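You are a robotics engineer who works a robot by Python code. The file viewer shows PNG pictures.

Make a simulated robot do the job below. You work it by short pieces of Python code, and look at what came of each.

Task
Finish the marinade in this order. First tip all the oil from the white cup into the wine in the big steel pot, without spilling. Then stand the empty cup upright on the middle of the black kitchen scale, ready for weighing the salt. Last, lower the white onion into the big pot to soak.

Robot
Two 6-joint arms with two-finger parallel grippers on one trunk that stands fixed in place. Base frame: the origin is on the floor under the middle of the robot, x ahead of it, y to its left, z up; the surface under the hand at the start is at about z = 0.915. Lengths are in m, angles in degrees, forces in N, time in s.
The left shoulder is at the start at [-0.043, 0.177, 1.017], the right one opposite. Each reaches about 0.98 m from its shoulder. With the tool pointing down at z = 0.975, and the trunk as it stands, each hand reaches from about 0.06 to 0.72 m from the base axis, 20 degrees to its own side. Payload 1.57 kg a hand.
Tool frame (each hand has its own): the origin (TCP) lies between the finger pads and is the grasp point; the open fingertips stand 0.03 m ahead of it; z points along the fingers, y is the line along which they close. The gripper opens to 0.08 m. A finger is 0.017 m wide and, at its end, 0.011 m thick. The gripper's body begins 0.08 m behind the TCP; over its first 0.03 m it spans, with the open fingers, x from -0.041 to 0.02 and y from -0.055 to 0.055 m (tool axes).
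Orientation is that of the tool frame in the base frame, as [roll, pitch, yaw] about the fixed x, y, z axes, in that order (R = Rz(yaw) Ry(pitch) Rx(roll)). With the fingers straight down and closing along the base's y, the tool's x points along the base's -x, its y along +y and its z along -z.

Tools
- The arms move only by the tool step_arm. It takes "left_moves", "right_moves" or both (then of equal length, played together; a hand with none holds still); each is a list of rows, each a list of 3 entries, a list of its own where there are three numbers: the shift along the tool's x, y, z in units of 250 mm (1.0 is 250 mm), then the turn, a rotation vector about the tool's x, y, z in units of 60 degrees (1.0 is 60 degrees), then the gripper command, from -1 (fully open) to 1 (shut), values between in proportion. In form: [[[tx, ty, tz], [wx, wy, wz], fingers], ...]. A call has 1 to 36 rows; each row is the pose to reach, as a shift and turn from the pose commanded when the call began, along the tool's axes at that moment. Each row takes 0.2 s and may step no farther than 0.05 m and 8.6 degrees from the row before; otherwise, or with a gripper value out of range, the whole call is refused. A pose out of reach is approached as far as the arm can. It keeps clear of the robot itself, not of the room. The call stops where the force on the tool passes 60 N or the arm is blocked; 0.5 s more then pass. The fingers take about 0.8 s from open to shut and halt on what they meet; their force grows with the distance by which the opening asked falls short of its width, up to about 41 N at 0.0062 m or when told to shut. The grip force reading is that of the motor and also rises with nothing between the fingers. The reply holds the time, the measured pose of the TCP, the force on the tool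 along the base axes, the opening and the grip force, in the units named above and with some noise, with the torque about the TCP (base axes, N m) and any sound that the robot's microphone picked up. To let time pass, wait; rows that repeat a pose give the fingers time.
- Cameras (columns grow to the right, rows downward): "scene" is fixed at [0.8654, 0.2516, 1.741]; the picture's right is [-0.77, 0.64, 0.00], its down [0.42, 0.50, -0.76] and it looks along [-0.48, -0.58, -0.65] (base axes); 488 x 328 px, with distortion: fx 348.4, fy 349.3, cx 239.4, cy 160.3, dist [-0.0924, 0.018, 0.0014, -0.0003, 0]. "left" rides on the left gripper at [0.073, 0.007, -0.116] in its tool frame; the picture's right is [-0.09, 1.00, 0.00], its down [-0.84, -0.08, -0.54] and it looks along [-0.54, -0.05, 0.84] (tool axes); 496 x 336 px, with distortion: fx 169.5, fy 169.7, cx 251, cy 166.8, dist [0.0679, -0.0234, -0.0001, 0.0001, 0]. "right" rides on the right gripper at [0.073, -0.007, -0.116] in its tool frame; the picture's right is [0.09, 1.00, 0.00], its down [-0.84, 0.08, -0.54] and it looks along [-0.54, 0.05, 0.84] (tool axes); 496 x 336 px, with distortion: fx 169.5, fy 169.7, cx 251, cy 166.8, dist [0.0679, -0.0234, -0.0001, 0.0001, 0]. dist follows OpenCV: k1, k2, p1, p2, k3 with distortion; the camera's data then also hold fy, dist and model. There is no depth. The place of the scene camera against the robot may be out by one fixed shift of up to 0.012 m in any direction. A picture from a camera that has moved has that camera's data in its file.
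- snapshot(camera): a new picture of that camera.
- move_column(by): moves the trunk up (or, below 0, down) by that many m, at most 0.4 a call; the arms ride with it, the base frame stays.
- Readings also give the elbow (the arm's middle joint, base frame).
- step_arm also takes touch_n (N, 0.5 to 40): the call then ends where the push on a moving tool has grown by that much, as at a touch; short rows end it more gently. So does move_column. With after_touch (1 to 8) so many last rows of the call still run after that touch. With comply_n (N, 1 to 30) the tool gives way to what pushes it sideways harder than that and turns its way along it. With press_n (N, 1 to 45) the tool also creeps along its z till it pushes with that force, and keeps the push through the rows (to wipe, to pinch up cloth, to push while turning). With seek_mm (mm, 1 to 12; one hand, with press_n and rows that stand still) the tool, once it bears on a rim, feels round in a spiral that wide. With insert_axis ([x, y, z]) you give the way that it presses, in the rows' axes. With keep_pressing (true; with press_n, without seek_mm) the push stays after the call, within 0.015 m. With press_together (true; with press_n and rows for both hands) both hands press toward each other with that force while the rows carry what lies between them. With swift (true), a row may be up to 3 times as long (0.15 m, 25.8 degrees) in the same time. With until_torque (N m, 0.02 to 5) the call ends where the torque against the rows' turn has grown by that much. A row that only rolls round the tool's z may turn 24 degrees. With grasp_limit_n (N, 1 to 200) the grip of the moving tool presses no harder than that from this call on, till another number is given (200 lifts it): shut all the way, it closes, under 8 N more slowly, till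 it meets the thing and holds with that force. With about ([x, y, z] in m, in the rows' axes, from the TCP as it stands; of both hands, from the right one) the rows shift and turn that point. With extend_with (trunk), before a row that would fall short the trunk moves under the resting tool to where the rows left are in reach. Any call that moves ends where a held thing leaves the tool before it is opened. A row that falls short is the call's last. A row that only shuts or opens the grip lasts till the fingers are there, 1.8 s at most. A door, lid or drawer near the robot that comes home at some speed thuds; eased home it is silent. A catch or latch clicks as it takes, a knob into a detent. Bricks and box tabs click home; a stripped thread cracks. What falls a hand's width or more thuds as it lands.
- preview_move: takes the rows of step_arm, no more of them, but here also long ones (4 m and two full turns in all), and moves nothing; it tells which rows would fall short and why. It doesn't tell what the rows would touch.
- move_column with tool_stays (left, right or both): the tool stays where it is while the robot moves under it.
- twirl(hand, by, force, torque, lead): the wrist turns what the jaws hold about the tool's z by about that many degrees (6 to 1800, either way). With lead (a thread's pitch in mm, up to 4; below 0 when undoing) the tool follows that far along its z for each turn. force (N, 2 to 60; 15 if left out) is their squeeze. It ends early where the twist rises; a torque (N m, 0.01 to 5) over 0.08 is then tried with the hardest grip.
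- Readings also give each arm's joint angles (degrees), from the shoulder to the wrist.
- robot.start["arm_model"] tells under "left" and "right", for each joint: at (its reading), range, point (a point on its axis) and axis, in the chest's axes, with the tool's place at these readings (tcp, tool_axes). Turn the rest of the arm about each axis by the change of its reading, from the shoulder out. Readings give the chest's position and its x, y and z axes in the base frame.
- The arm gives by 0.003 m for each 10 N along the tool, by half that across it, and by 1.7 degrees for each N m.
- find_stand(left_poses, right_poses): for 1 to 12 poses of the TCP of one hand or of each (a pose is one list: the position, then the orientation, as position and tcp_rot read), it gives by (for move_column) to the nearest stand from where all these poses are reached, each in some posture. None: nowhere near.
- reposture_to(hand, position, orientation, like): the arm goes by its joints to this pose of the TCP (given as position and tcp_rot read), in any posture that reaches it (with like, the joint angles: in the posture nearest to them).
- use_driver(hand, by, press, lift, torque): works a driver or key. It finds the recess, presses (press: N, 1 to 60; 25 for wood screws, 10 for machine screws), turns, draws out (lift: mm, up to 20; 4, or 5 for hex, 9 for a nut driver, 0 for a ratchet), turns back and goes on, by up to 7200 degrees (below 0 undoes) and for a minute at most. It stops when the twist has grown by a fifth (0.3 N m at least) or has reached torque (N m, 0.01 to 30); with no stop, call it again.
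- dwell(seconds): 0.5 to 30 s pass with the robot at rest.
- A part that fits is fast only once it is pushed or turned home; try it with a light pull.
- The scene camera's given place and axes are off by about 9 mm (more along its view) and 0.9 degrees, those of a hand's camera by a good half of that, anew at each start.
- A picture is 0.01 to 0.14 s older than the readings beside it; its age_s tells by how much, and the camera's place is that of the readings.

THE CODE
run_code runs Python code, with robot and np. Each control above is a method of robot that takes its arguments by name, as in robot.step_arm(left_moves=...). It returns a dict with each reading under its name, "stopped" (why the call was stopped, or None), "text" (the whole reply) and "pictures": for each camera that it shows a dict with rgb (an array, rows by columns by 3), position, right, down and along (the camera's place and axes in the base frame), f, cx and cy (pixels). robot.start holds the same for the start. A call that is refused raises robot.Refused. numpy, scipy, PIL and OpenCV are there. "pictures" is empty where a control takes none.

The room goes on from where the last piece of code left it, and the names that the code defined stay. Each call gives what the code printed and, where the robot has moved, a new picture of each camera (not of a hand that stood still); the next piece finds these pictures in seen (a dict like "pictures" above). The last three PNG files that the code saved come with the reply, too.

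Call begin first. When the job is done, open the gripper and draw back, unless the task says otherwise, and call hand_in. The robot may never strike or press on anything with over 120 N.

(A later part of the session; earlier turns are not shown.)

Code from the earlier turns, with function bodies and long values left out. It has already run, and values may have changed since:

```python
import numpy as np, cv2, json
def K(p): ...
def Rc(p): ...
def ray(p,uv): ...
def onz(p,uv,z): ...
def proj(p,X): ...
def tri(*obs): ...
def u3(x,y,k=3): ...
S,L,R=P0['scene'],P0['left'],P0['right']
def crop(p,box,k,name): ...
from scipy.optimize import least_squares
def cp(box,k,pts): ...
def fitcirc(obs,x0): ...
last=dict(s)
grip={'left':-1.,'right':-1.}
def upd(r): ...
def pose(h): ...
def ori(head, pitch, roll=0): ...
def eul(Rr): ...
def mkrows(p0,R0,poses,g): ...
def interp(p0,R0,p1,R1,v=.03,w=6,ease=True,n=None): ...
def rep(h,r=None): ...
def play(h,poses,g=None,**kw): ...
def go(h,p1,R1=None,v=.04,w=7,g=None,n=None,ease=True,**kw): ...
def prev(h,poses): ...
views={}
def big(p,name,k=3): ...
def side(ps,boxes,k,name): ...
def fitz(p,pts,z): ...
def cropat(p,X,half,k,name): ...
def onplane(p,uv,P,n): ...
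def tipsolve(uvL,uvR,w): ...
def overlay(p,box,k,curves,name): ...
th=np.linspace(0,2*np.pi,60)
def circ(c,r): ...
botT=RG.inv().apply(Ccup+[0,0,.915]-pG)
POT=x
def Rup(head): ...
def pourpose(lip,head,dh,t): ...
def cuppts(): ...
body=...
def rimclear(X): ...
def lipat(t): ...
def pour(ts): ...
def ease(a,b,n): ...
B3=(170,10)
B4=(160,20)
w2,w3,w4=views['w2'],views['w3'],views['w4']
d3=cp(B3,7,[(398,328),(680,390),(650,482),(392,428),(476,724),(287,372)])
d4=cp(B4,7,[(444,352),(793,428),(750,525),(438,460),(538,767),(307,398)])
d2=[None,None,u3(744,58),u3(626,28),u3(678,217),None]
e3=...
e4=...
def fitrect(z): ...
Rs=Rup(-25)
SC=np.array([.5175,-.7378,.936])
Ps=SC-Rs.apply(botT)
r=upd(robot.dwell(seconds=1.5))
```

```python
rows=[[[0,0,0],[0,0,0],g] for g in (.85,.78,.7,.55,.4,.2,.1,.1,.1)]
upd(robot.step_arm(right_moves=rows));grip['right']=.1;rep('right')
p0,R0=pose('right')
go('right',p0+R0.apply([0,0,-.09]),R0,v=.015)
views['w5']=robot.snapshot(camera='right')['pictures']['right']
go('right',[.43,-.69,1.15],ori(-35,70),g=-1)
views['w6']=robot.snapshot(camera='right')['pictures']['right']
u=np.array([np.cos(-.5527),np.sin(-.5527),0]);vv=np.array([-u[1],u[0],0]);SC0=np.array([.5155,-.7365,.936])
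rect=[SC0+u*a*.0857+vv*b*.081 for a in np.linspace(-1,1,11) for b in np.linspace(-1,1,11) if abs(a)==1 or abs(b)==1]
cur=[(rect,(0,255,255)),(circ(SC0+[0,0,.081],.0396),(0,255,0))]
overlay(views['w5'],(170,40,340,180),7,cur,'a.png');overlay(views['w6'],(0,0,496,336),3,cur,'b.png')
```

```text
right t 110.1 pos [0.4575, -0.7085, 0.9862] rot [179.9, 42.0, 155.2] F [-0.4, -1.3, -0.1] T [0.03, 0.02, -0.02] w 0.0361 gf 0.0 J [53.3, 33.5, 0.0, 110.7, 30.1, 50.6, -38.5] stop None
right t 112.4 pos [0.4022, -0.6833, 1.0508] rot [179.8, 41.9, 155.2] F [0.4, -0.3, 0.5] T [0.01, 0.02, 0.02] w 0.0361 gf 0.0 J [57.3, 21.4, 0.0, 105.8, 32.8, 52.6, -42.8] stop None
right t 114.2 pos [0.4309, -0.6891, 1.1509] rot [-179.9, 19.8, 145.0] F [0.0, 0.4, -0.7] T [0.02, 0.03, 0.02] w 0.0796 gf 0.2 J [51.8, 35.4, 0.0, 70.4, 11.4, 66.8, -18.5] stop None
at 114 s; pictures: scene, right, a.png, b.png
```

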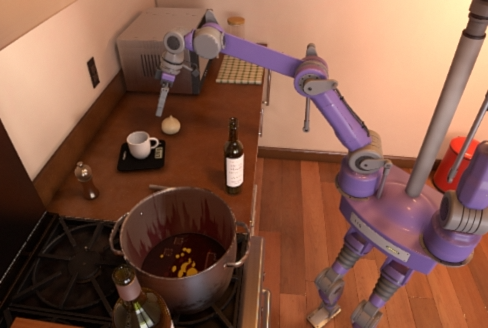

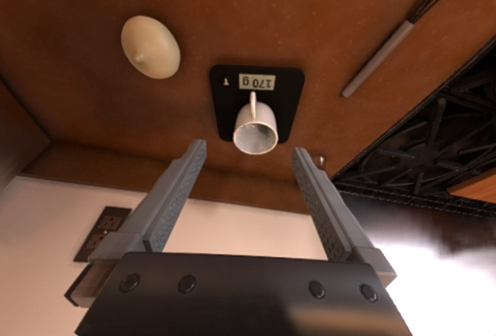

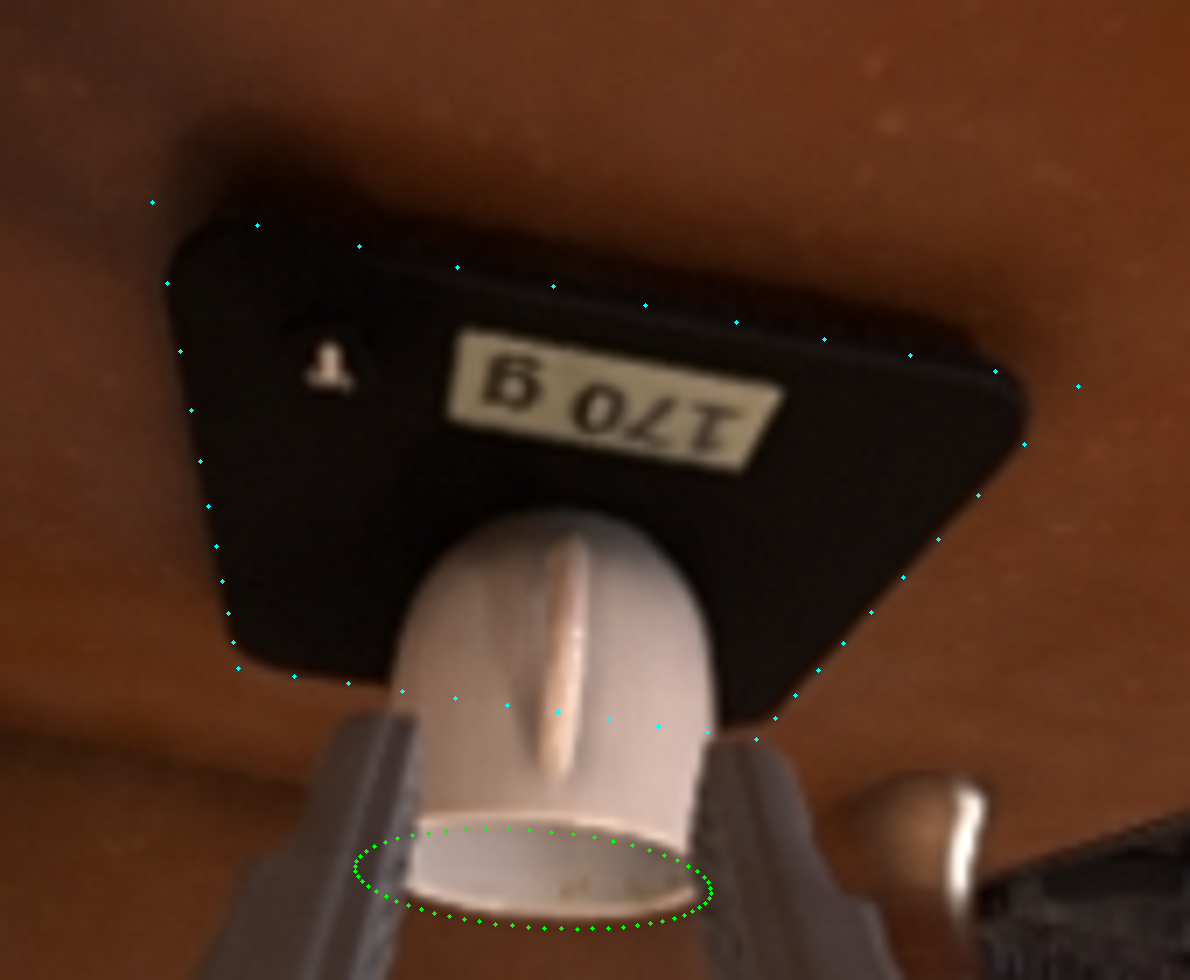

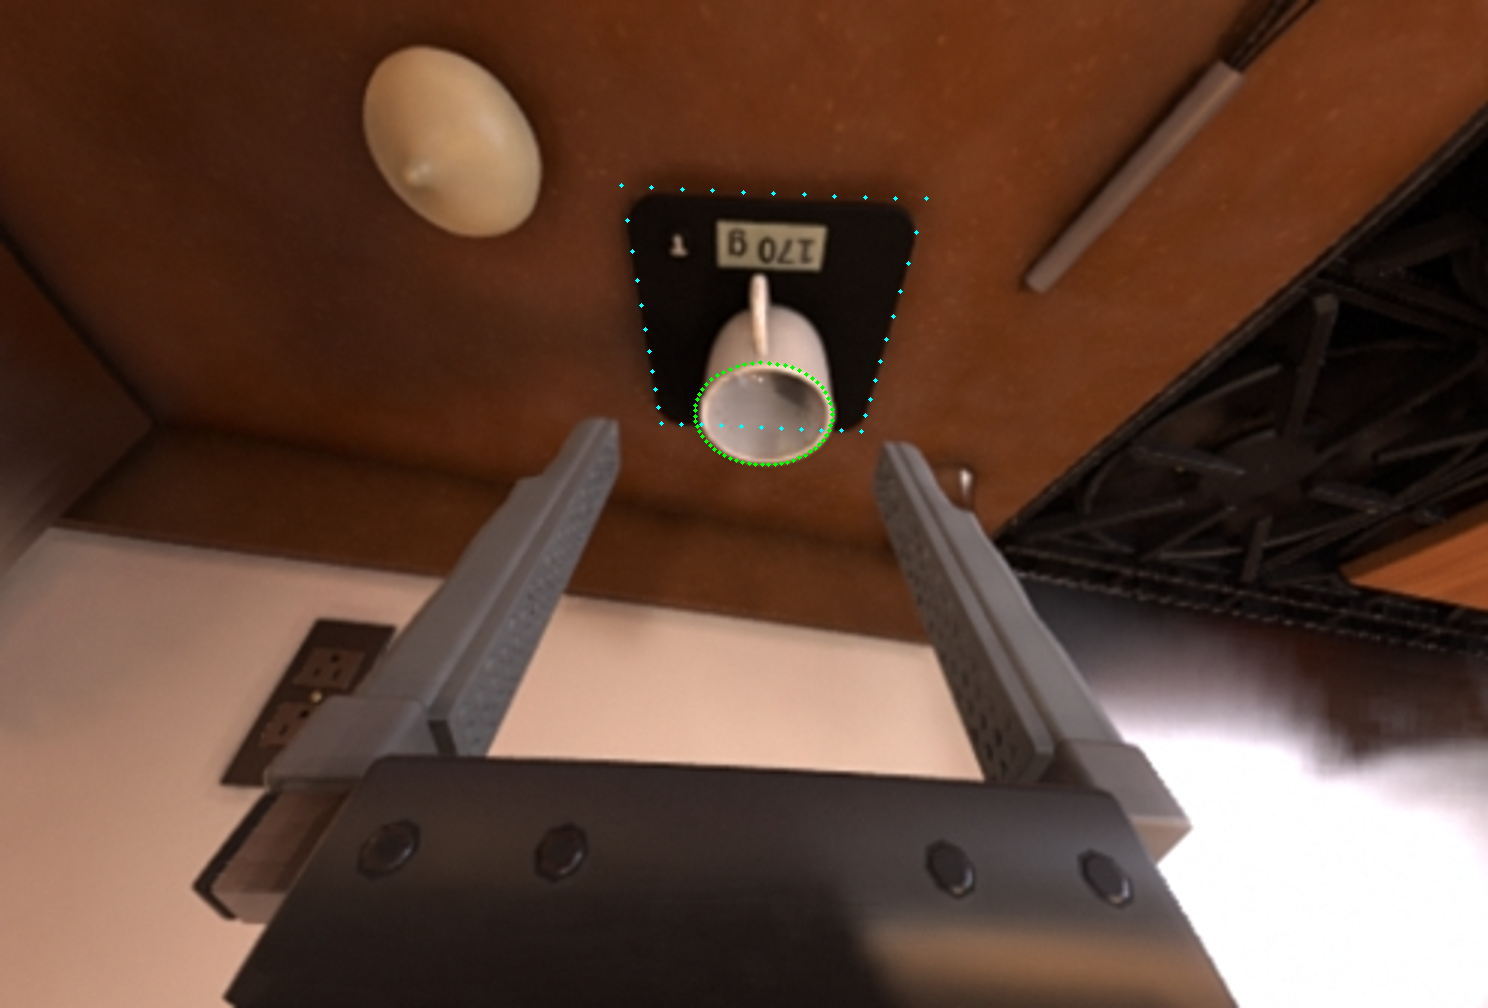

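```python
prev('right',[([.33,-.78,1.12],ori(-58,70)),([.33,-.79,1.05],ori(-58,70)),([.34,-.81,.96],ori(-58,75))])
go('right',[.32,-.77,1.12],ori(-58,70))
views['o1']=robot.snapshot(camera='right')['pictures']['right']
go('right',[.305,-.755,1.04],ori(-58,55))
views['o2']=robot.snapshot(camera='right')['pictures']['right']
bo1=cropat(views['o1'],[.343,-.812,.95],45,10,'a.png');bo2=cropat(views['o2'],[.343,-.812,.95],45,10,'b.png');print(bo1,bo2)
```

```text
every row is in reach
right t 115.7 pos [0.3233, -0.7721, 1.1182] rot [179.6, 20.1, 121.7] F [0.1, 0.0, -0.3] T [0.01, -0.01, 0.04] w 0.0796 gf 0.0 J [61.8, 34.2, 0.0, 79.0, 7.8, 66.8, -4.2] stop None
right t 116.9 pos [0.3021, -0.7528, 1.0402] rot [-179.7, 35.1, 122.1] F [0.6, -0.3, -0.3] T [0.0, -0.05, -0.04] w 0.0796 gf 0.0 J [61.6, 21.7, 0.0, 105.3, 8.4, 51.6, -4.7] stop None
(203, 54, 293, 144) (208, 80, 298, 170)
at 117 s; pictures: scene, right, a.png, b.png
```

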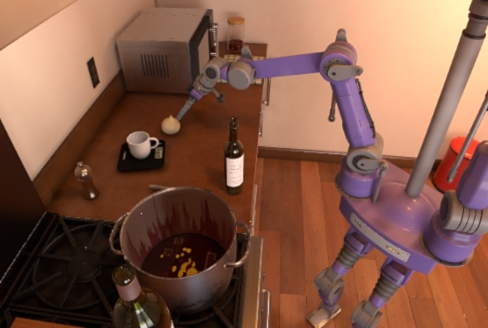

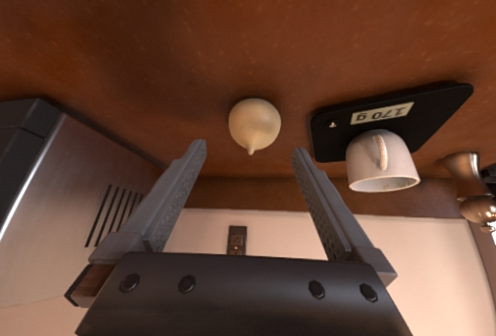

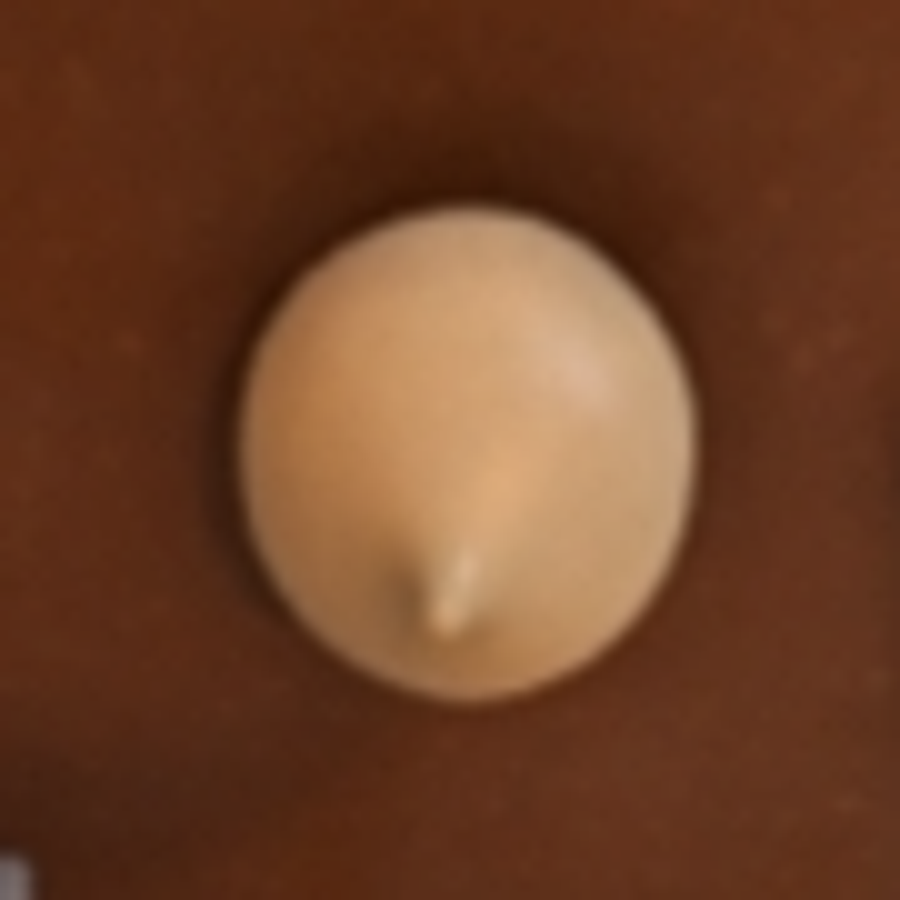

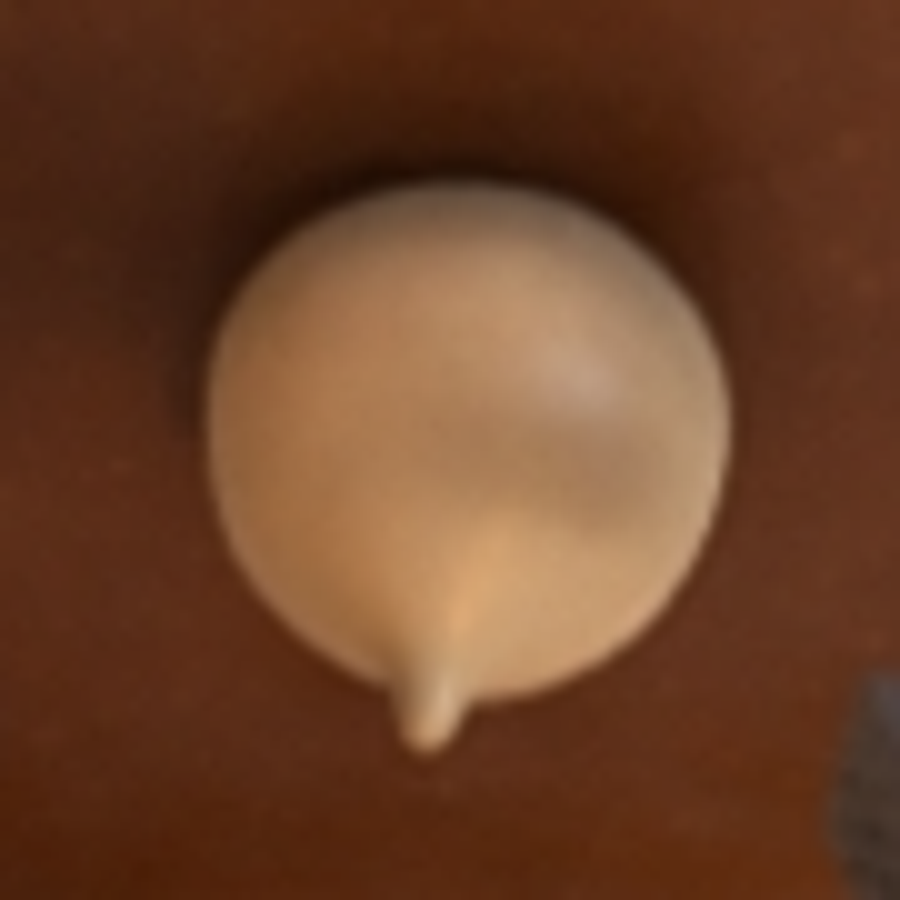

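```python
o1=cp(bo1,10,[(238,450),(265,330),(350,238),(470,205),(590,245),(670,340),(697,450),(665,570),(580,665),(465,703),(340,660),(262,560)])
o2=cp(bo2,10,[(207,420),(230,310),(320,215),(460,178),(600,205),(700,310),(732,430),(700,555),(610,655),(320,652),(235,555)])
o3=[u3(*q) for q in [(363,115),(380,62),(425,45),(485,68),(530,125),(541,175),(525,220),(480,237),(420,212),(378,165)]]
def f(x):
    r=[]
    for p,pts in ((views['o1'],o1),(views['o2'],o2),(views['w6'],o3)):
        for uv in pts:
            o,d=ray(p,uv);sc=np.array([1,1,x[3]/x[4]]);o=(o-x[:3])*sc;d=d*sc;d/=np.linalg.norm(d)
            r.append(np.linalg.norm(o-d*(o@d))-x[3])
    return r
o=least_squares(f,[.343,-.812,.945,.035,.03]);print(o.x,np.abs(o.fun).max());ON=o.x
print(tri((views['o1'],cp(bo1,10,[(446,622)])[0]),(views['o2'],cp(bo2,10,[(426,742)])[0]),(views['w6'],u3(411,178))))
for pit in (70,75,80):
  for (x,y) in ((.64,-.22),(.65,-.22)):
    Rr=ori(0,pit);print(pit,x,[round(rimclear(np.array([x,y,z])+Rr.apply(body)),3) for z in (1.15,1.05,1.0,.96,.95)])
prev('right',[([.34,-.81,1.2],ori(-58,70)),([.45,-.55,1.28],ori(-35,60)),([.58,-.25,1.26],ori(-5,60)),([.63,-.22,1.20],ori(0,70)),([.64,-.22,1.12],ori(0,85)),([.645,-.22,1.05],ori(0,90)),([.645,-.22,.95],ori(0,90))])
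```

```text
[ 0.3477 -0.8172  0.9426  0.0378  0.0351] 0.0010024044726793732
(array([ 0.3425, -0.8129,  0.9932]), [0.0008, 0.0009, 0.0008])
70 0.64 [np.float64(0.092), np.float64(0.016), np.float64(0.014), np.float64(0.014), np.float64(0.009)]
70 0.65 [np.float64(0.091), np.float64(0.006), np.float64(0.006), np.float64(0.006), np.float64(0.006)]
75 0.64 [np.float64(0.103), np.float64(0.011), np.float64(0.011), np.float64(0.011), np.float64(0.011)]
75 0.65 [np.float64(0.102), np.float64(0.002), np.float64(0.001), np.float64(0.001), np.float64(0.001)]
80 0.64 [np.float64(0.112), np.float64(0.013), np.float64(0.004), np.float64(0.004), np.float64(0.004)]
80 0.65 [np.float64(0.112), np.float64(0.013), np.float64(0.002), np.float64(0.001), np.float64(0.001)]
right hand would fall short: row 1, 2 (row 1: the arm is stretched; short by 0.027 m and 2.0 degrees; another posture of the arm reaches the last pose; with extend_with the robot looks for a place from which the rows are in reach)
at 117 s; pictures: scene
```

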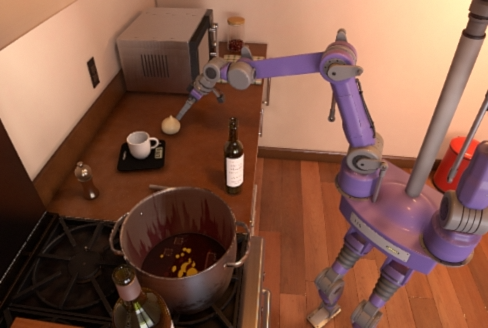

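```python
CH=np.array(last['chest position']);CA=np.array(last['chest axes'])
def stretch(p,Rr):
    w=CA@(p+Rr.apply([0,0,-.22])-CH)-[.03,-.1766,0];return np.hypot(np.hypot(w[0],w[1])-.1,w[2])
hand_pts=np.array([[x,y,z] for x in (-.041,.025) for y in (-.058,.058) for z in (-.08,-.11,-.13)]+[[.04*np.cos(t),.04*np.sin(t),z] for t in th[::6] for z in(-.14,-.17,-.2,-.23)]+[[x,y,z] for x in(.06,.1) for y in (-.03,.015) for z in (-.1,-.12,-.145)]+[[0,y,z] for y in(-.055,.055) for z in (.03,0,-.04)]+[[x,0,z] for x in(-.038,.038) for z in (.015,)]+[[0,0,.05]])
def potclear(X):
    r=np.hypot(X[:,0]-POT[0],X[:,1]-POT[1]);rw=np.interp(X[:,2],[.93,.96,1.0,1.12],[.10,.114,.12,.126])
    return np.where(X[:,2]<POT[2],rw-r,np.hypot(r-.129,X[:,2]-POT[2])-.003).min()
for roll in (0,90,-90):
    print('roll',roll)
    for z in (1.19,1.15,1.10,1.05,1.0,.965):
        best=None
        for x in np.arange(.60,.70,.005):
            for y in (-.24,-.23,-.22,-.21,-.20):
                for pit in range(55,91,3):
                    p=np.array([x,y,z]);Rr=ori(-3,pit,roll)
                    if stretch(p,Rr)>.642: continue
                    c=potclear(p+Rr.apply(hand_pts))
                    if best is None or c>best[0]: best=(round(c,3),round(x,3),y,pit)
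        print(z,best)
for c in ([.3477,-.8172,.9426],[.3425,-.8129,.948]):
    c=np.array(c)
    for p,pts,i,j in ((views['o1'],o1,0,6),(views['o2'],o2,0,6)):
        o,d1=ray(p,pts[i]);o,d2=ray(p,pts[j]);print(2*np.linalg.norm(c-o)*np.sin(np.arccos(d1@d2)/2))
```

```text
roll 0
1.19 (np.float64(0.084), np.float64(0.645), -0.22, 55)
1.15 (np.float64(0.07), np.float64(0.655), -0.22, 70)
1.1 (np.float64(0.064), np.float64(0.635), -0.22, 82)
1.05 (np.float64(0.037), np.float64(0.695), -0.21, 76)
1.0 (np.float64(0.036), np.float64(0.69), -0.22, 82)
0.965 (np.float64(0.035), np.float64(0.685), -0.22, 85)
roll 90
1.19 (np.float64(0.095), np.float64(0.665), -0.22, 55)
1.15 (np.float64(0.071), np.float64(0.655), -0.22, 67)
1.1 (np.float64(0.062), np.float64(0.655), -0.22, 79)
1.05 (np.float64(0.044), np.float64(0.67), -0.24, 82)
1.0 (np.float64(0.039), np.float64(0.665), -0.24, 85)
0.965 (np.float64(0.038), np.float64(0.66), -0.24, 88)
roll -90
1.19 (np.float64(0.095), np.float64(0.665), -0.22, 55)
1.15 (np.float64(0.071), np.float64(0.655), -0.22, 67)
1.1 (np.float64(0.062), np.float64(0.655), -0.22, 79)
1.05 (np.float64(0.044), np.float64(0.67), -0.21, 82)
1.0 (np.float64(0.039), np.float64(0.66), -0.2, 88)
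0.965 (np.float64(0.037), np.float64(0.66), -0.2, 88)
0.07542292821702686
0.07524243306008987
0.07345440897157463
0.07276015726194604
at 117 s; pictures: none, as the robot has not moved
```

```python
OC=np.array([.3445,-.8145,.947]);Ro=ori(-58,78)
onT=np.array([.002,-.0012,.012])
Po=OC-Ro.apply(onT);zo=Ro.apply([0,0,1])
prev('right',[(Po-.09*zo,Ro),(Po,Ro)])
go('right',Po-.09*zo,Ro,v=.02,w=5)
go('right',Po-.045*zo,Ro,v=.012)
upd(robot.dwell(seconds=.5));rep('right')
views['o3']=robot.snapshot(camera='right')['pictures']['right']
crop(views['o3'],(180,70,320,190),8,'a.png')
```

```text
every row is in reach
right t 119.0 pos [0.3365, -0.7979, 1.0481] rot [-180.0, 11.9, 122.3] F [-0.1, 0.0, 0.2] T [-0.01, 0.01, 0.01] w 0.0796 gf 0.0 J [61.0, 48.0, 0.0, 79.6, 6.7, 74.8, -3.6] stop None
right t 120.4 pos [0.3399, -0.8061, 1.0028] rot [180.0, 12.0, 121.8] F [1.2, 0.1, 0.5] T [0.0, -0.04, 0.02] w 0.0796 gf 0.0 J [60.6, 49.6, 0.0, 86.3, 6.5, 74.7, -2.7] stop None
right t 120.9 pos [0.3398, -0.8061, 1.003] rot [180.0, 12.0, 121.8] F [-0.4, -0.7, -0.1] T [-0.01, -0.01, 0.0] w 0.0796 gf 0.0 J [60.6, 49.6, 0.0, 86.3, 6.5, 74.7, -2.7] stop None
at 121 s; pictures: scene, right, a.png
```

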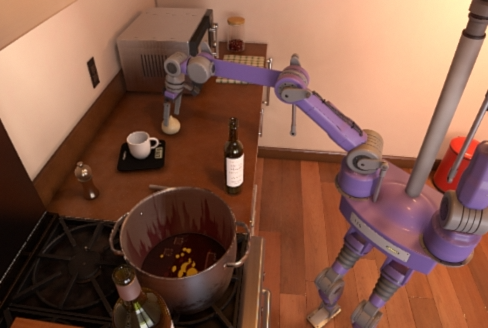

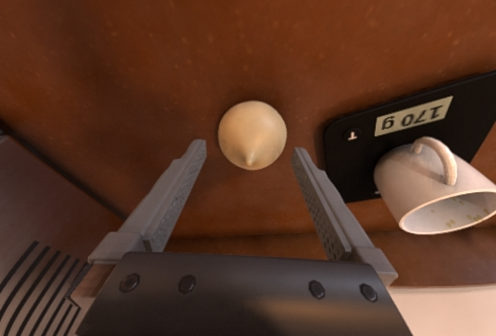

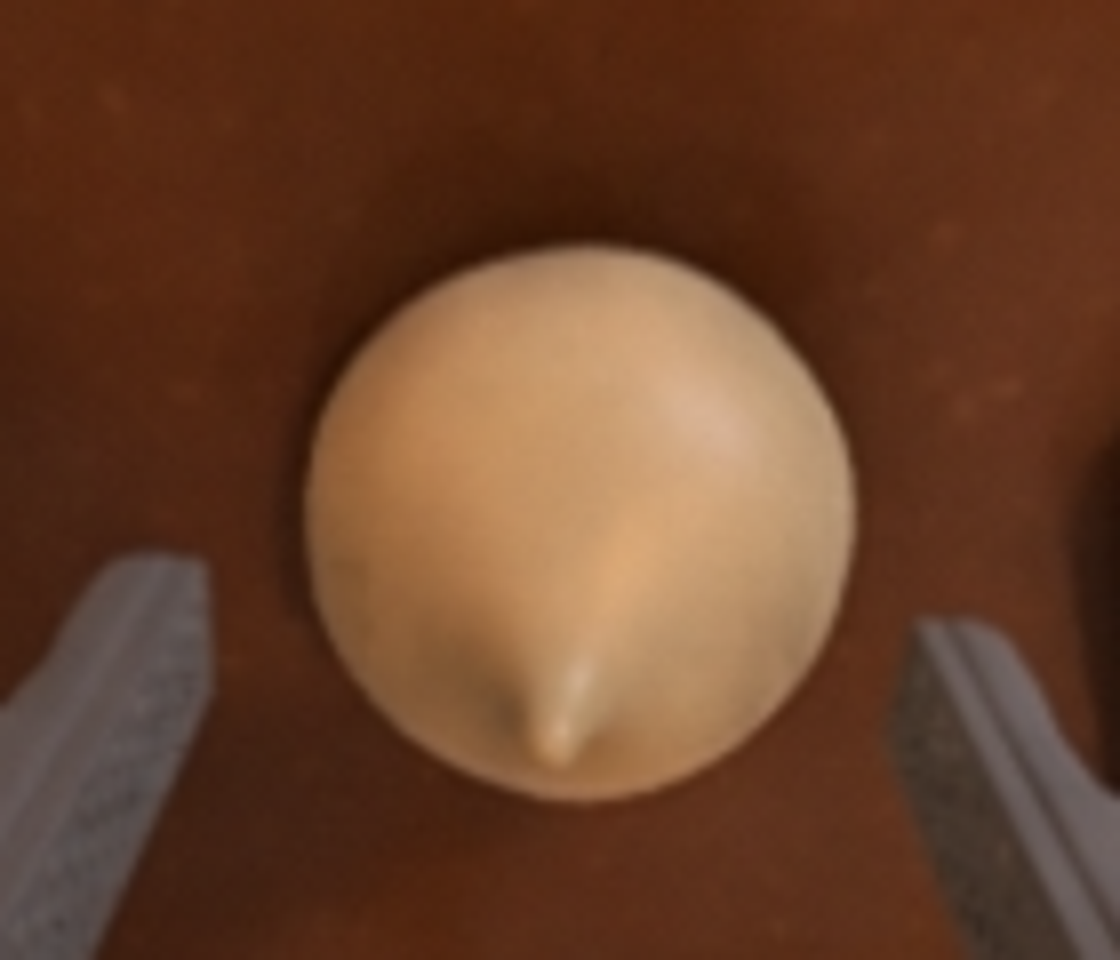

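```python
o4=cp((180,70),8,[(303,515),(330,410),(430,290),(590,241),(720,275),(825,390),(857,510),(825,650),(720,760),(580,802),(440,765),(340,655)])
obs=[(views['o1'],o1),(views['o2'],o2),(views['w6'],o3),(views['o3'],o4)]
def f(x):
    r=[]
    for p,pts in obs:
        for uv in pts:
            o,d=ray(p,uv);sc=np.array([1,1,x[3]/x[4]]);o=(o-x[:3])*sc;d=d*sc;d/=np.linalg.norm(d)
            r.append(np.linalg.norm(o-d*(o@d))-x[3])
    return r
o=least_squares(f,[.343,-.812,.945,.035,.03]);print(o.x,np.abs(o.fun).max())
p,Rr=pose('right');print('in tool',Rr.inv().apply(o.x[:3]-p))
v=views['o3'];o_,d1=ray(v,o4[0]);_,d2=ray(v,o4[6]);dm=(d1+d2)/np.linalg.norm(d1+d2)
for dia in (.072,.074,.076):
    X=o_+dm*dia/2/np.sin(np.arccos(d1@d2)/2);print(dia,X,Rr.inv().apply(X-p))
```

```text
[ 0.348  -0.8166  0.9433  0.0375  0.0359] 0.0018423101497874947
in tool [-0.0006  0.0015  0.0611]
0.072 [ 0.3455 -0.8111  0.9482] [0.0043 0.0022 0.0551]
0.074 [ 0.3472 -0.8134  0.944 ] [0.0024 0.0024 0.0598]
0.076 [ 0.3488 -0.8157  0.9397] [0.0005 0.0026 0.0646]
at 121 s; pictures: none, as the robot has not moved
```

```python
p,Rr=pose('right')
def rel(h,sh,n=6,g=None,**kw):
    if g is not None: grip[h]=g
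    t=.5-.5*np.cos(np.pi*np.arange(1,n+1)/n)
    r=upd(robot.step_arm(**{h+'_moves':[[(np.array(sh)*u/.25).tolist(),[0,0,0],grip[h]] for u in t]},**kw));rep(h);return r
rel('right',[0,.003,.004],n=3)
rel('right',[0,0,.022],n=6)
upd(robot.dwell(seconds=.5))
views['o4']=robot.snapshot(camera='right')['pictures']['right']
crop(views['o4'],(180,90,320,210),8,'a.png')
```

```text
right t 121.8 pos [0.3409, -0.806, 0.9982] rot [180.0, 12.0, 121.8] F [0.3, 0.1, 0.6] T [0.02, 0.02, -0.01] w 0.0796 gf 0.0 J [60.4, 49.8, 0.0, 87.1, 6.4, 74.6, -2.4] stop None
right t 123.2 pos [0.3458, -0.8097, 0.9784] rot [180.0, 12.0, 121.8] F [-0.2, -0.1, -0.5] T [0.0, 0.02, 0.01] w 0.0796 gf 0.0 J [60.2, 51.4, 0.0, 89.2, 6.4, 74.6, -2.3] stop None
at 124 s; pictures: scene, right, a.png
```

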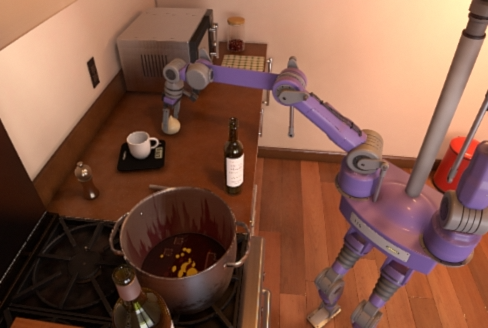

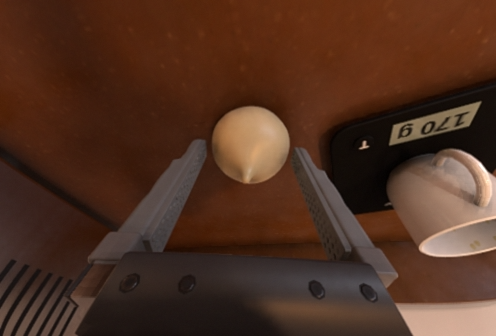

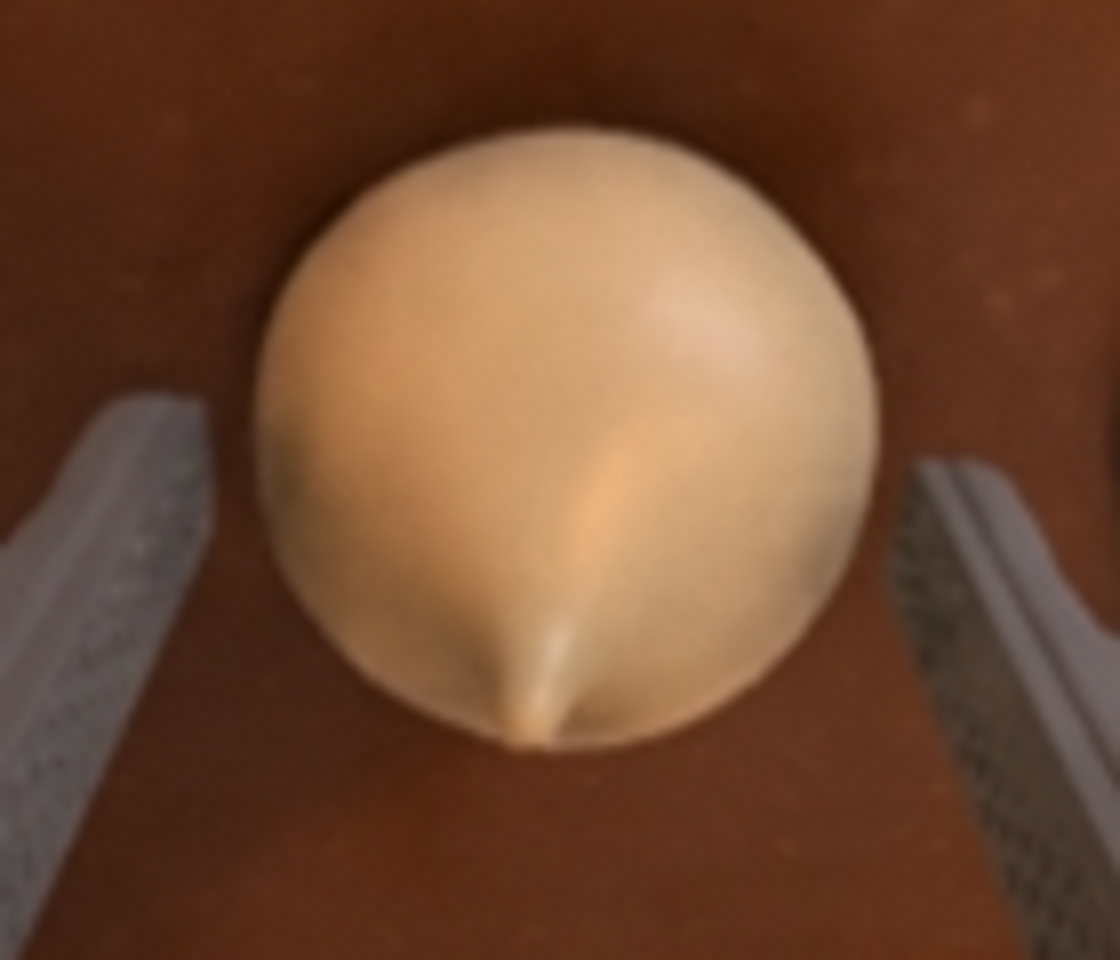

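```python
rel('right',[0,.0005,.022],n=8,touch_n=4)
upd(robot.dwell(seconds=.5));rep('right')
views['o5']=robot.snapshot(camera='right')['pictures']['right']
crop(views['o5'],(180,90,320,220),8,'a.png')
crop(robot.snapshot(camera='scene')['pictures']['scene'],(135,80,215,160),10,'b.png')
```

```text
right t 125.6 pos [0.3481, -0.8129, 0.9566] rot [180.0, 12.0, 121.8] F [-0.1, 0.3, 0.3] T [0.01, 0.01, 0.02] w 0.0796 gf 0.1 J [59.9, 52.7, 0.0, 92.0, 6.3, 74.6, -1.9] stop None
right t 126.1 pos [0.3481, -0.8129, 0.9566] rot [180.0, 12.0, 121.8] F [0.1, -0.2, -0.6] T [-0.01, -0.03, 0.0] w 0.0796 gf 0.1 J [59.9, 52.7, 0.0, 92.0, 6.3, 74.6, -1.9] stop None
at 126 s; pictures: scene, right, a.png, b.png
```

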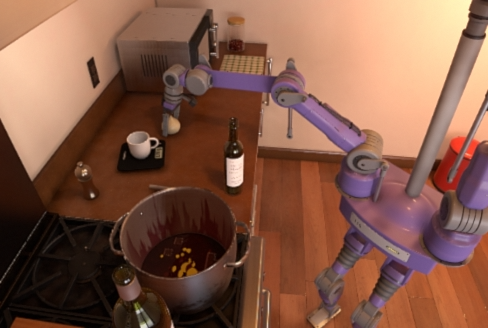

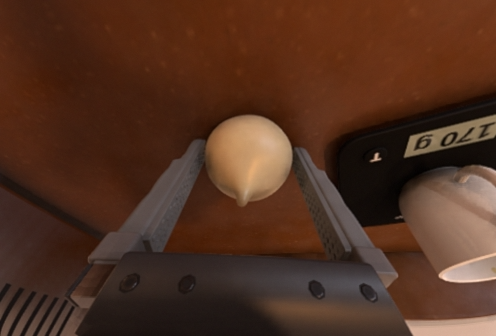

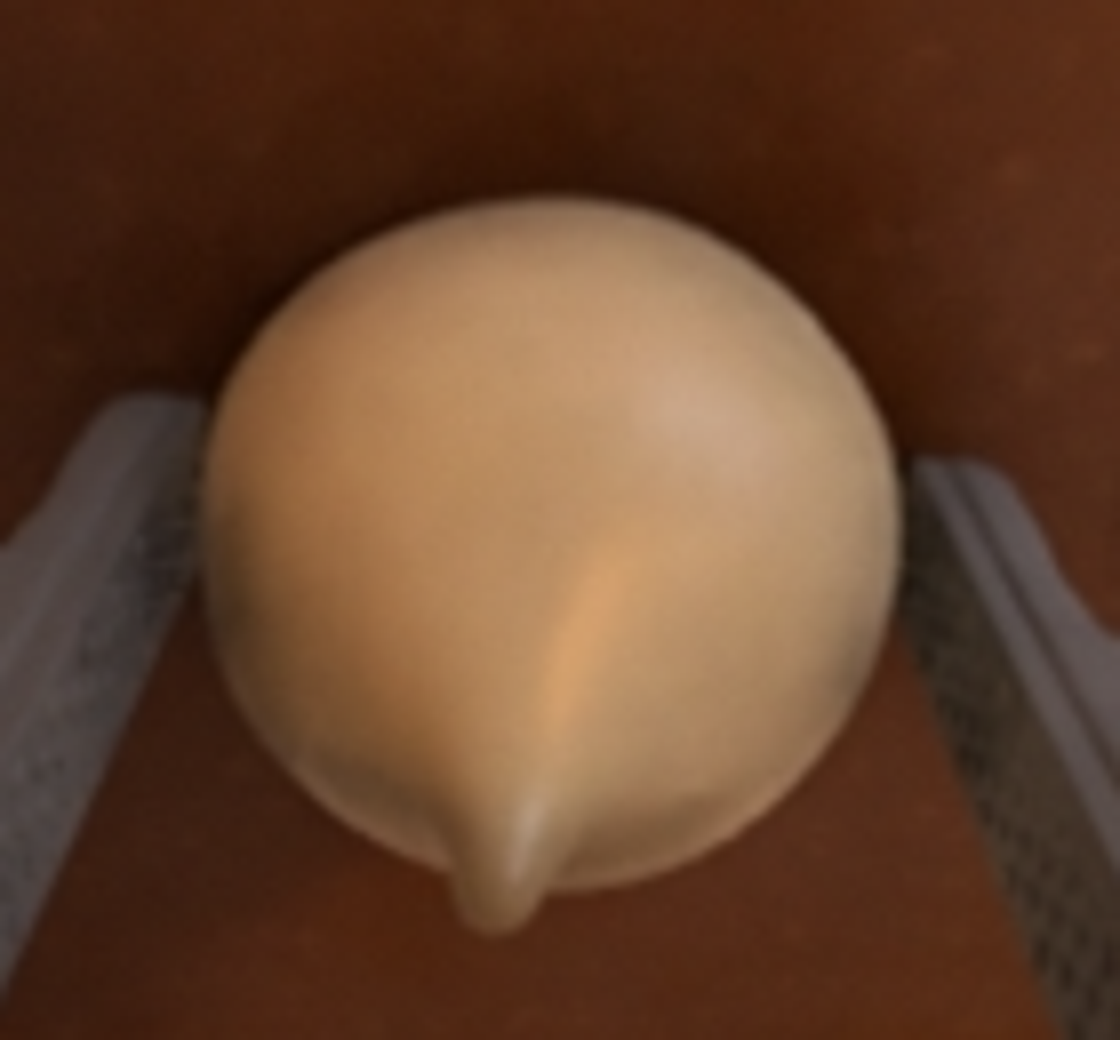

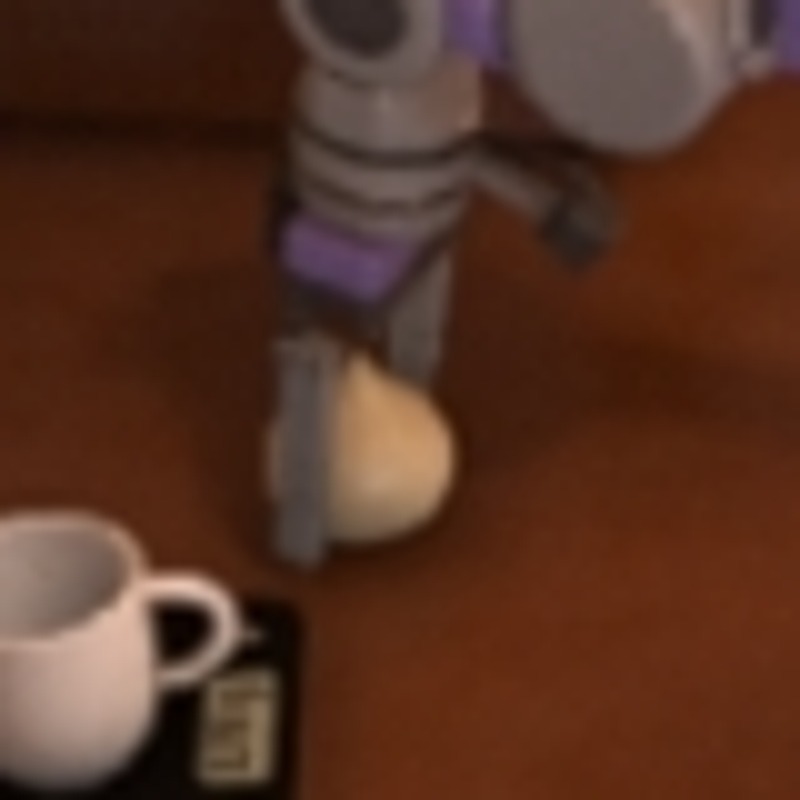

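```python
grip['right']=1.
upd(robot.step_arm(right_moves=[[[0,0,0],[0,0,0],1.]]*6,grasp_limit_n=25));rep('right')
pO,RO=pose('right')
go('right',pO+[-.004,.006,.03],RO,v=.008)
r=upd(robot.dwell(seconds=2));print(r['right_mean force']);rep('right')
views['o6']=robot.snapshot(camera='right')['pictures']['right']
side([views['o5'],views['o6']],[(180,90,320,220)]*2,5,'a.png')
```

```text
right t 127.9 pos [0.3481, -0.8129, 0.9566] rot [180.0, 12.0, 121.8] F [-0.4, 0.4, -0.2] T [-0.02, 0.01, 0.0] w 0.072 gf 23.9 J [59.9, 52.7, 0.0, 92.0, 6.3, 74.6, -1.9] stop None
right t 129.6 pos [0.345, -0.8069, 0.9875] rot [180.0, 12.0, 121.8] F [0.0, 0.3, -1.3] T [0.01, 0.02, 0.01] w 0.072 gf 24.0 J [60.3, 50.6, 0.0, 88.4, 6.4, 74.7, -2.3] stop None
[-0.07, -0.16, -1.63]
right t 131.6 pos [0.3448, -0.8068, 0.9874] rot [180.0, 12.0, 121.8] F [0.0, 0.7, -0.9] T [-0.02, 0.02, 0.01] w 0.072 gf 24.7 J [60.3, 50.5, 0.0, 88.4, 6.4, 74.6, -2.3] stop None
at 132 s; pictures: scene, right, a.png
```

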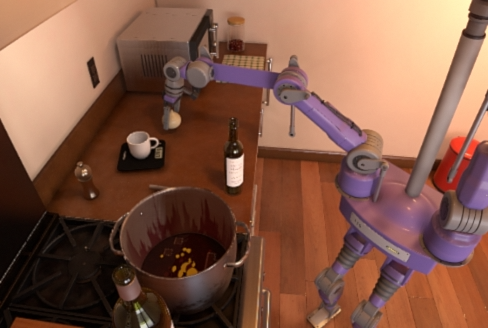

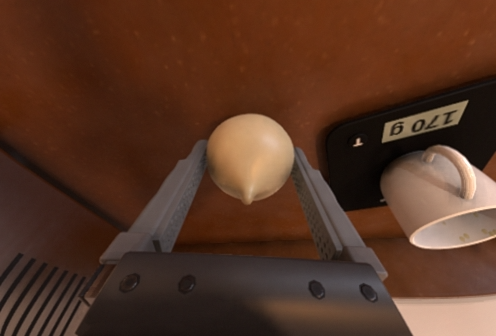

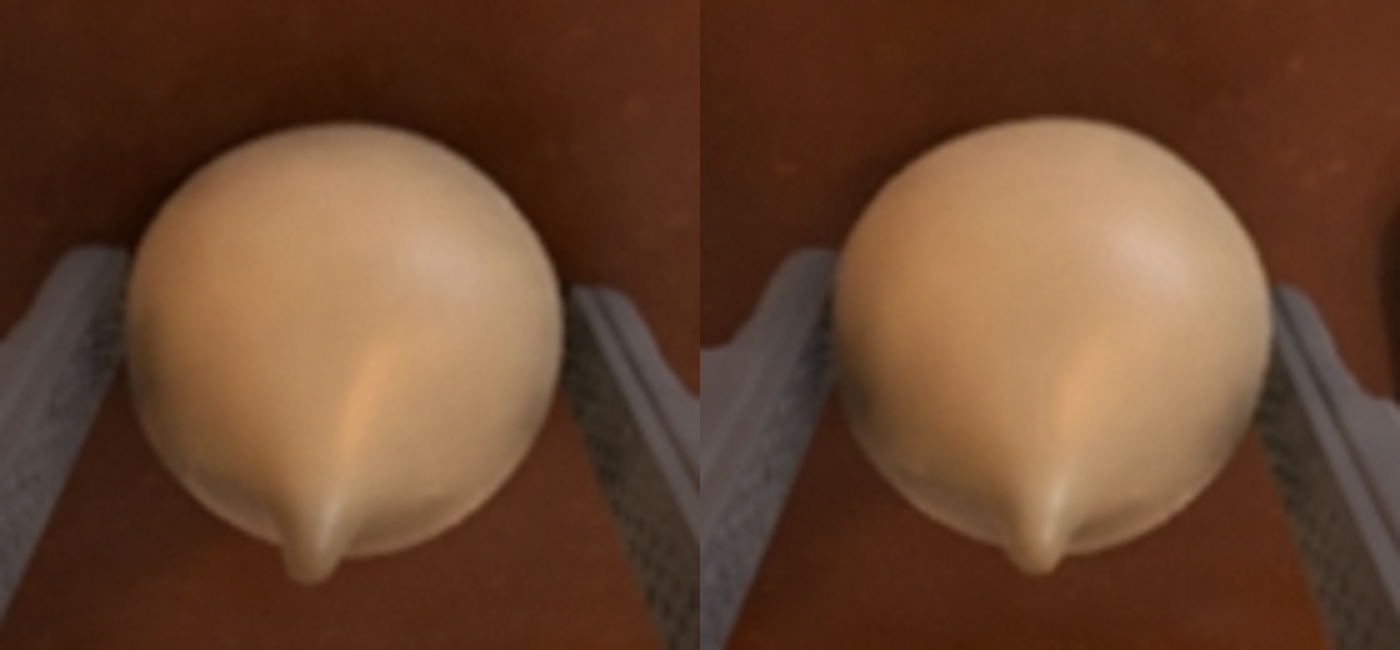

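```python
W=[([.33,-.78,1.10],ori(-58,68)),([.36,-.73,1.22],ori(-52,55)),([.53,-.52,1.24],ori(-30,55)),([.64,-.30,1.22],ori(-10,55)),([.66,-.22,1.20],ori(-3,57))]
print([round(stretch(np.array(p),Rr),3) for p,Rr in W])
r=prev('right',W)
if 'every row' in r['text']:
    for p,Rr in W:
        r=go('right',p,Rr,v=.028,w=5)
        if r['stopped']: break
views['p1']=robot.snapshot(camera='right')['pictures']['right']
overlay(views['p1'],(0,0,496,336),3,[(circ(POT[:3],POT[3]),(0,255,0))],'a.png')
```

```text
[np.float64(0.603), np.float64(0.602), np.float64(0.605), np.float64(0.612), np.float64(0.616)]
every row is in reach
right t 133.4 pos [0.3271, -0.7793, 1.0994] rot [-180.0, 22.0, 122.2] F [0.4, -0.7, -2.0] T [-0.01, 0.02, 0.02] w 0.072 gf 24.6 J [61.4, 34.2, 0.0, 82.9, 7.5, 64.8, -4.2] stop None
right t 135.4 pos [0.3627, -0.73, 1.2191] rot [-180.0, 35.1, 127.9] F [-0.3, -0.1, -0.3] T [-0.01, -0.03, 0.02] w 0.072 gf 23.9 J [58.3, 22.6, 0.0, 71.3, 10.4, 51.5, -8.0] stop None
right t 139.0 pos [0.5309, -0.5196, 1.2401] rot [-179.9, 34.8, 150.1] F [-0.6, -0.1, -1.3] T [0.0, 0.03, 0.0] w 0.072 gf 24.2 J [34.1, 18.9, 0.0, 65.5, 7.0, 49.7, -5.7] stop None
right t 142.3 pos [0.6373, -0.3013, 1.2207] rot [179.9, 34.8, 170.1] F [0.2, 0.9, -1.7] T [0.01, 0.02, -0.01] w 0.072 gf 24.2 J [11.5, 21.9, 0.0, 66.0, 2.7, 48.5, -2.2] stop None
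right t 143.7 pos [0.6598, -0.2194, 1.1997] rot [-179.8, 33.3, 177.0] F [0.0, 0.1, -1.6] T [-0.03, 0.05, 0.0] w 0.072 gf 24.2 J [3.9, 24.6, 0.0, 67.9, 0.8, 49.8, -0.9] stop None
at 144 s; pictures: scene, right, a.png
```

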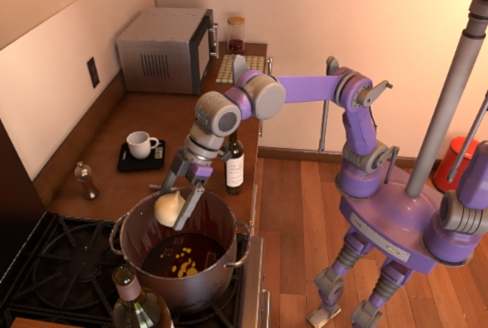

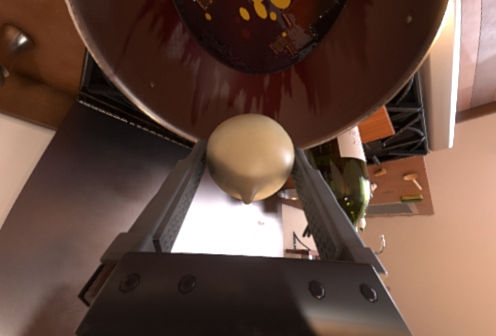

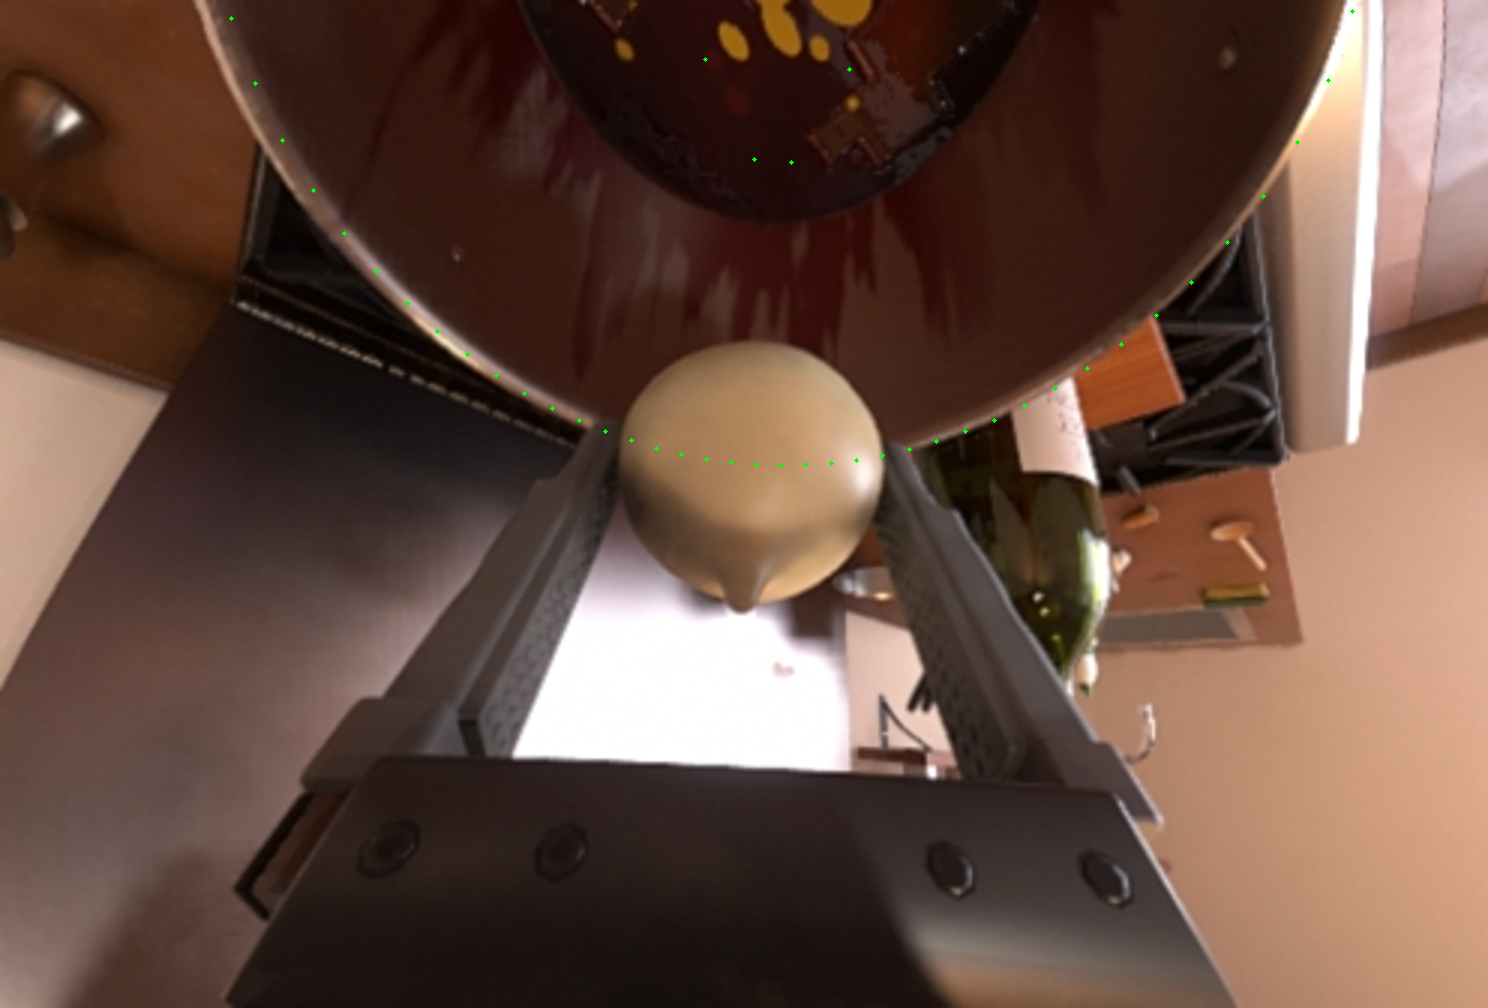

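```python
print(tri((views['p1'],u3(625,49)),(views['v13'],cp((190,80),5,[(472,168)])[0])))
print(tri((views['p1'],u3(734,40)),(views['v13'],cp((190,80),5,[(527,276)])[0])))
D=[([.668,-.22,1.15],ori(-3,65)),([.678,-.22,1.10],ori(-3,72)),([.686,-.22,1.05],ori(-3,77)),([.686,-.22,1.02],ori(-3,80)),([.684,-.22,.99],ori(-3,83)),([.682,-.22,.95],ori(-3,85))]
print([(round(stretch(np.array(p),Rr),3),round(potclear(np.array(p)+Rr.apply(hand_pts)),3)) for p,Rr in D])
r=prev('right',D)
if 'every row' in r['text']:
    for p,Rr in D[:4]:
        r=go('right',p,Rr,v=.012,w=3,touch_n=5)
        if r['stopped']: break
views['p2']=robot.snapshot(camera='right')['pictures']['right']
big(views['p2'],'a.png');crop(robot.snapshot(camera='scene')['pictures']['scene'],(100,120,300,320),5,'b.png')
```

```text
(array([ 0.6827, -0.2947,  0.9548]), [0.0007, 0.0007])
(array([ 0.6769, -0.2418,  0.9545]), [0.001, 0.001])
[(np.float64(0.623), np.float64(0.066)), (np.float64(0.632), np.float64(0.046)), (np.float64(0.636), np.float64(0.03)), (np.float64(0.636), np.float64(0.03)), (np.float64(0.635), np.float64(0.031)), (np.float64(0.629), np.float64(0.031))]
every row is in reach
right t 146.4 pos [0.6689, -0.2211, 1.1494] rot [-179.8, 25.1, 176.8] F [0.0, 0.7, -2.4] T [0.0, 0.0, -0.01] w 0.072 gf 24.3 J [3.8, 31.5, 0.0, 69.6, 0.6, 58.1, -0.7] stop None
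right t 149.1 pos [0.6785, -0.2188, 1.1006] rot [179.7, 18.2, 177.1] F [0.3, 0.3, -2.0] T [-0.03, 0.01, -0.01] w 0.072 gf 24.1 J [3.7, 38.6, 0.0, 71.7, 1.2, 65.1, -1.1] stop None
right t 151.7 pos [0.6853, -0.2195, 1.0505] rot [180.0, 12.5, 177.2] F [-0.5, 0.0, -1.6] T [-0.01, 0.02, -0.03] w 0.072 gf 24.2 J [3.6, 45.0, 0.0, 74.6, 0.7, 70.7, -1.0] stop None
right t 153.4 pos [0.6866, -0.2223, 1.0196] rot [-179.9, 10.1, 176.8] F [0.2, 0.8, -1.1] T [0.0, -0.01, 0.04] w 0.072 gf 24.7 J [3.7, 47.1, 0.0, 78.1, 0.4, 73.1, -0.5] stop None
at 153 s; pictures: scene, right, a.png, b.png
```

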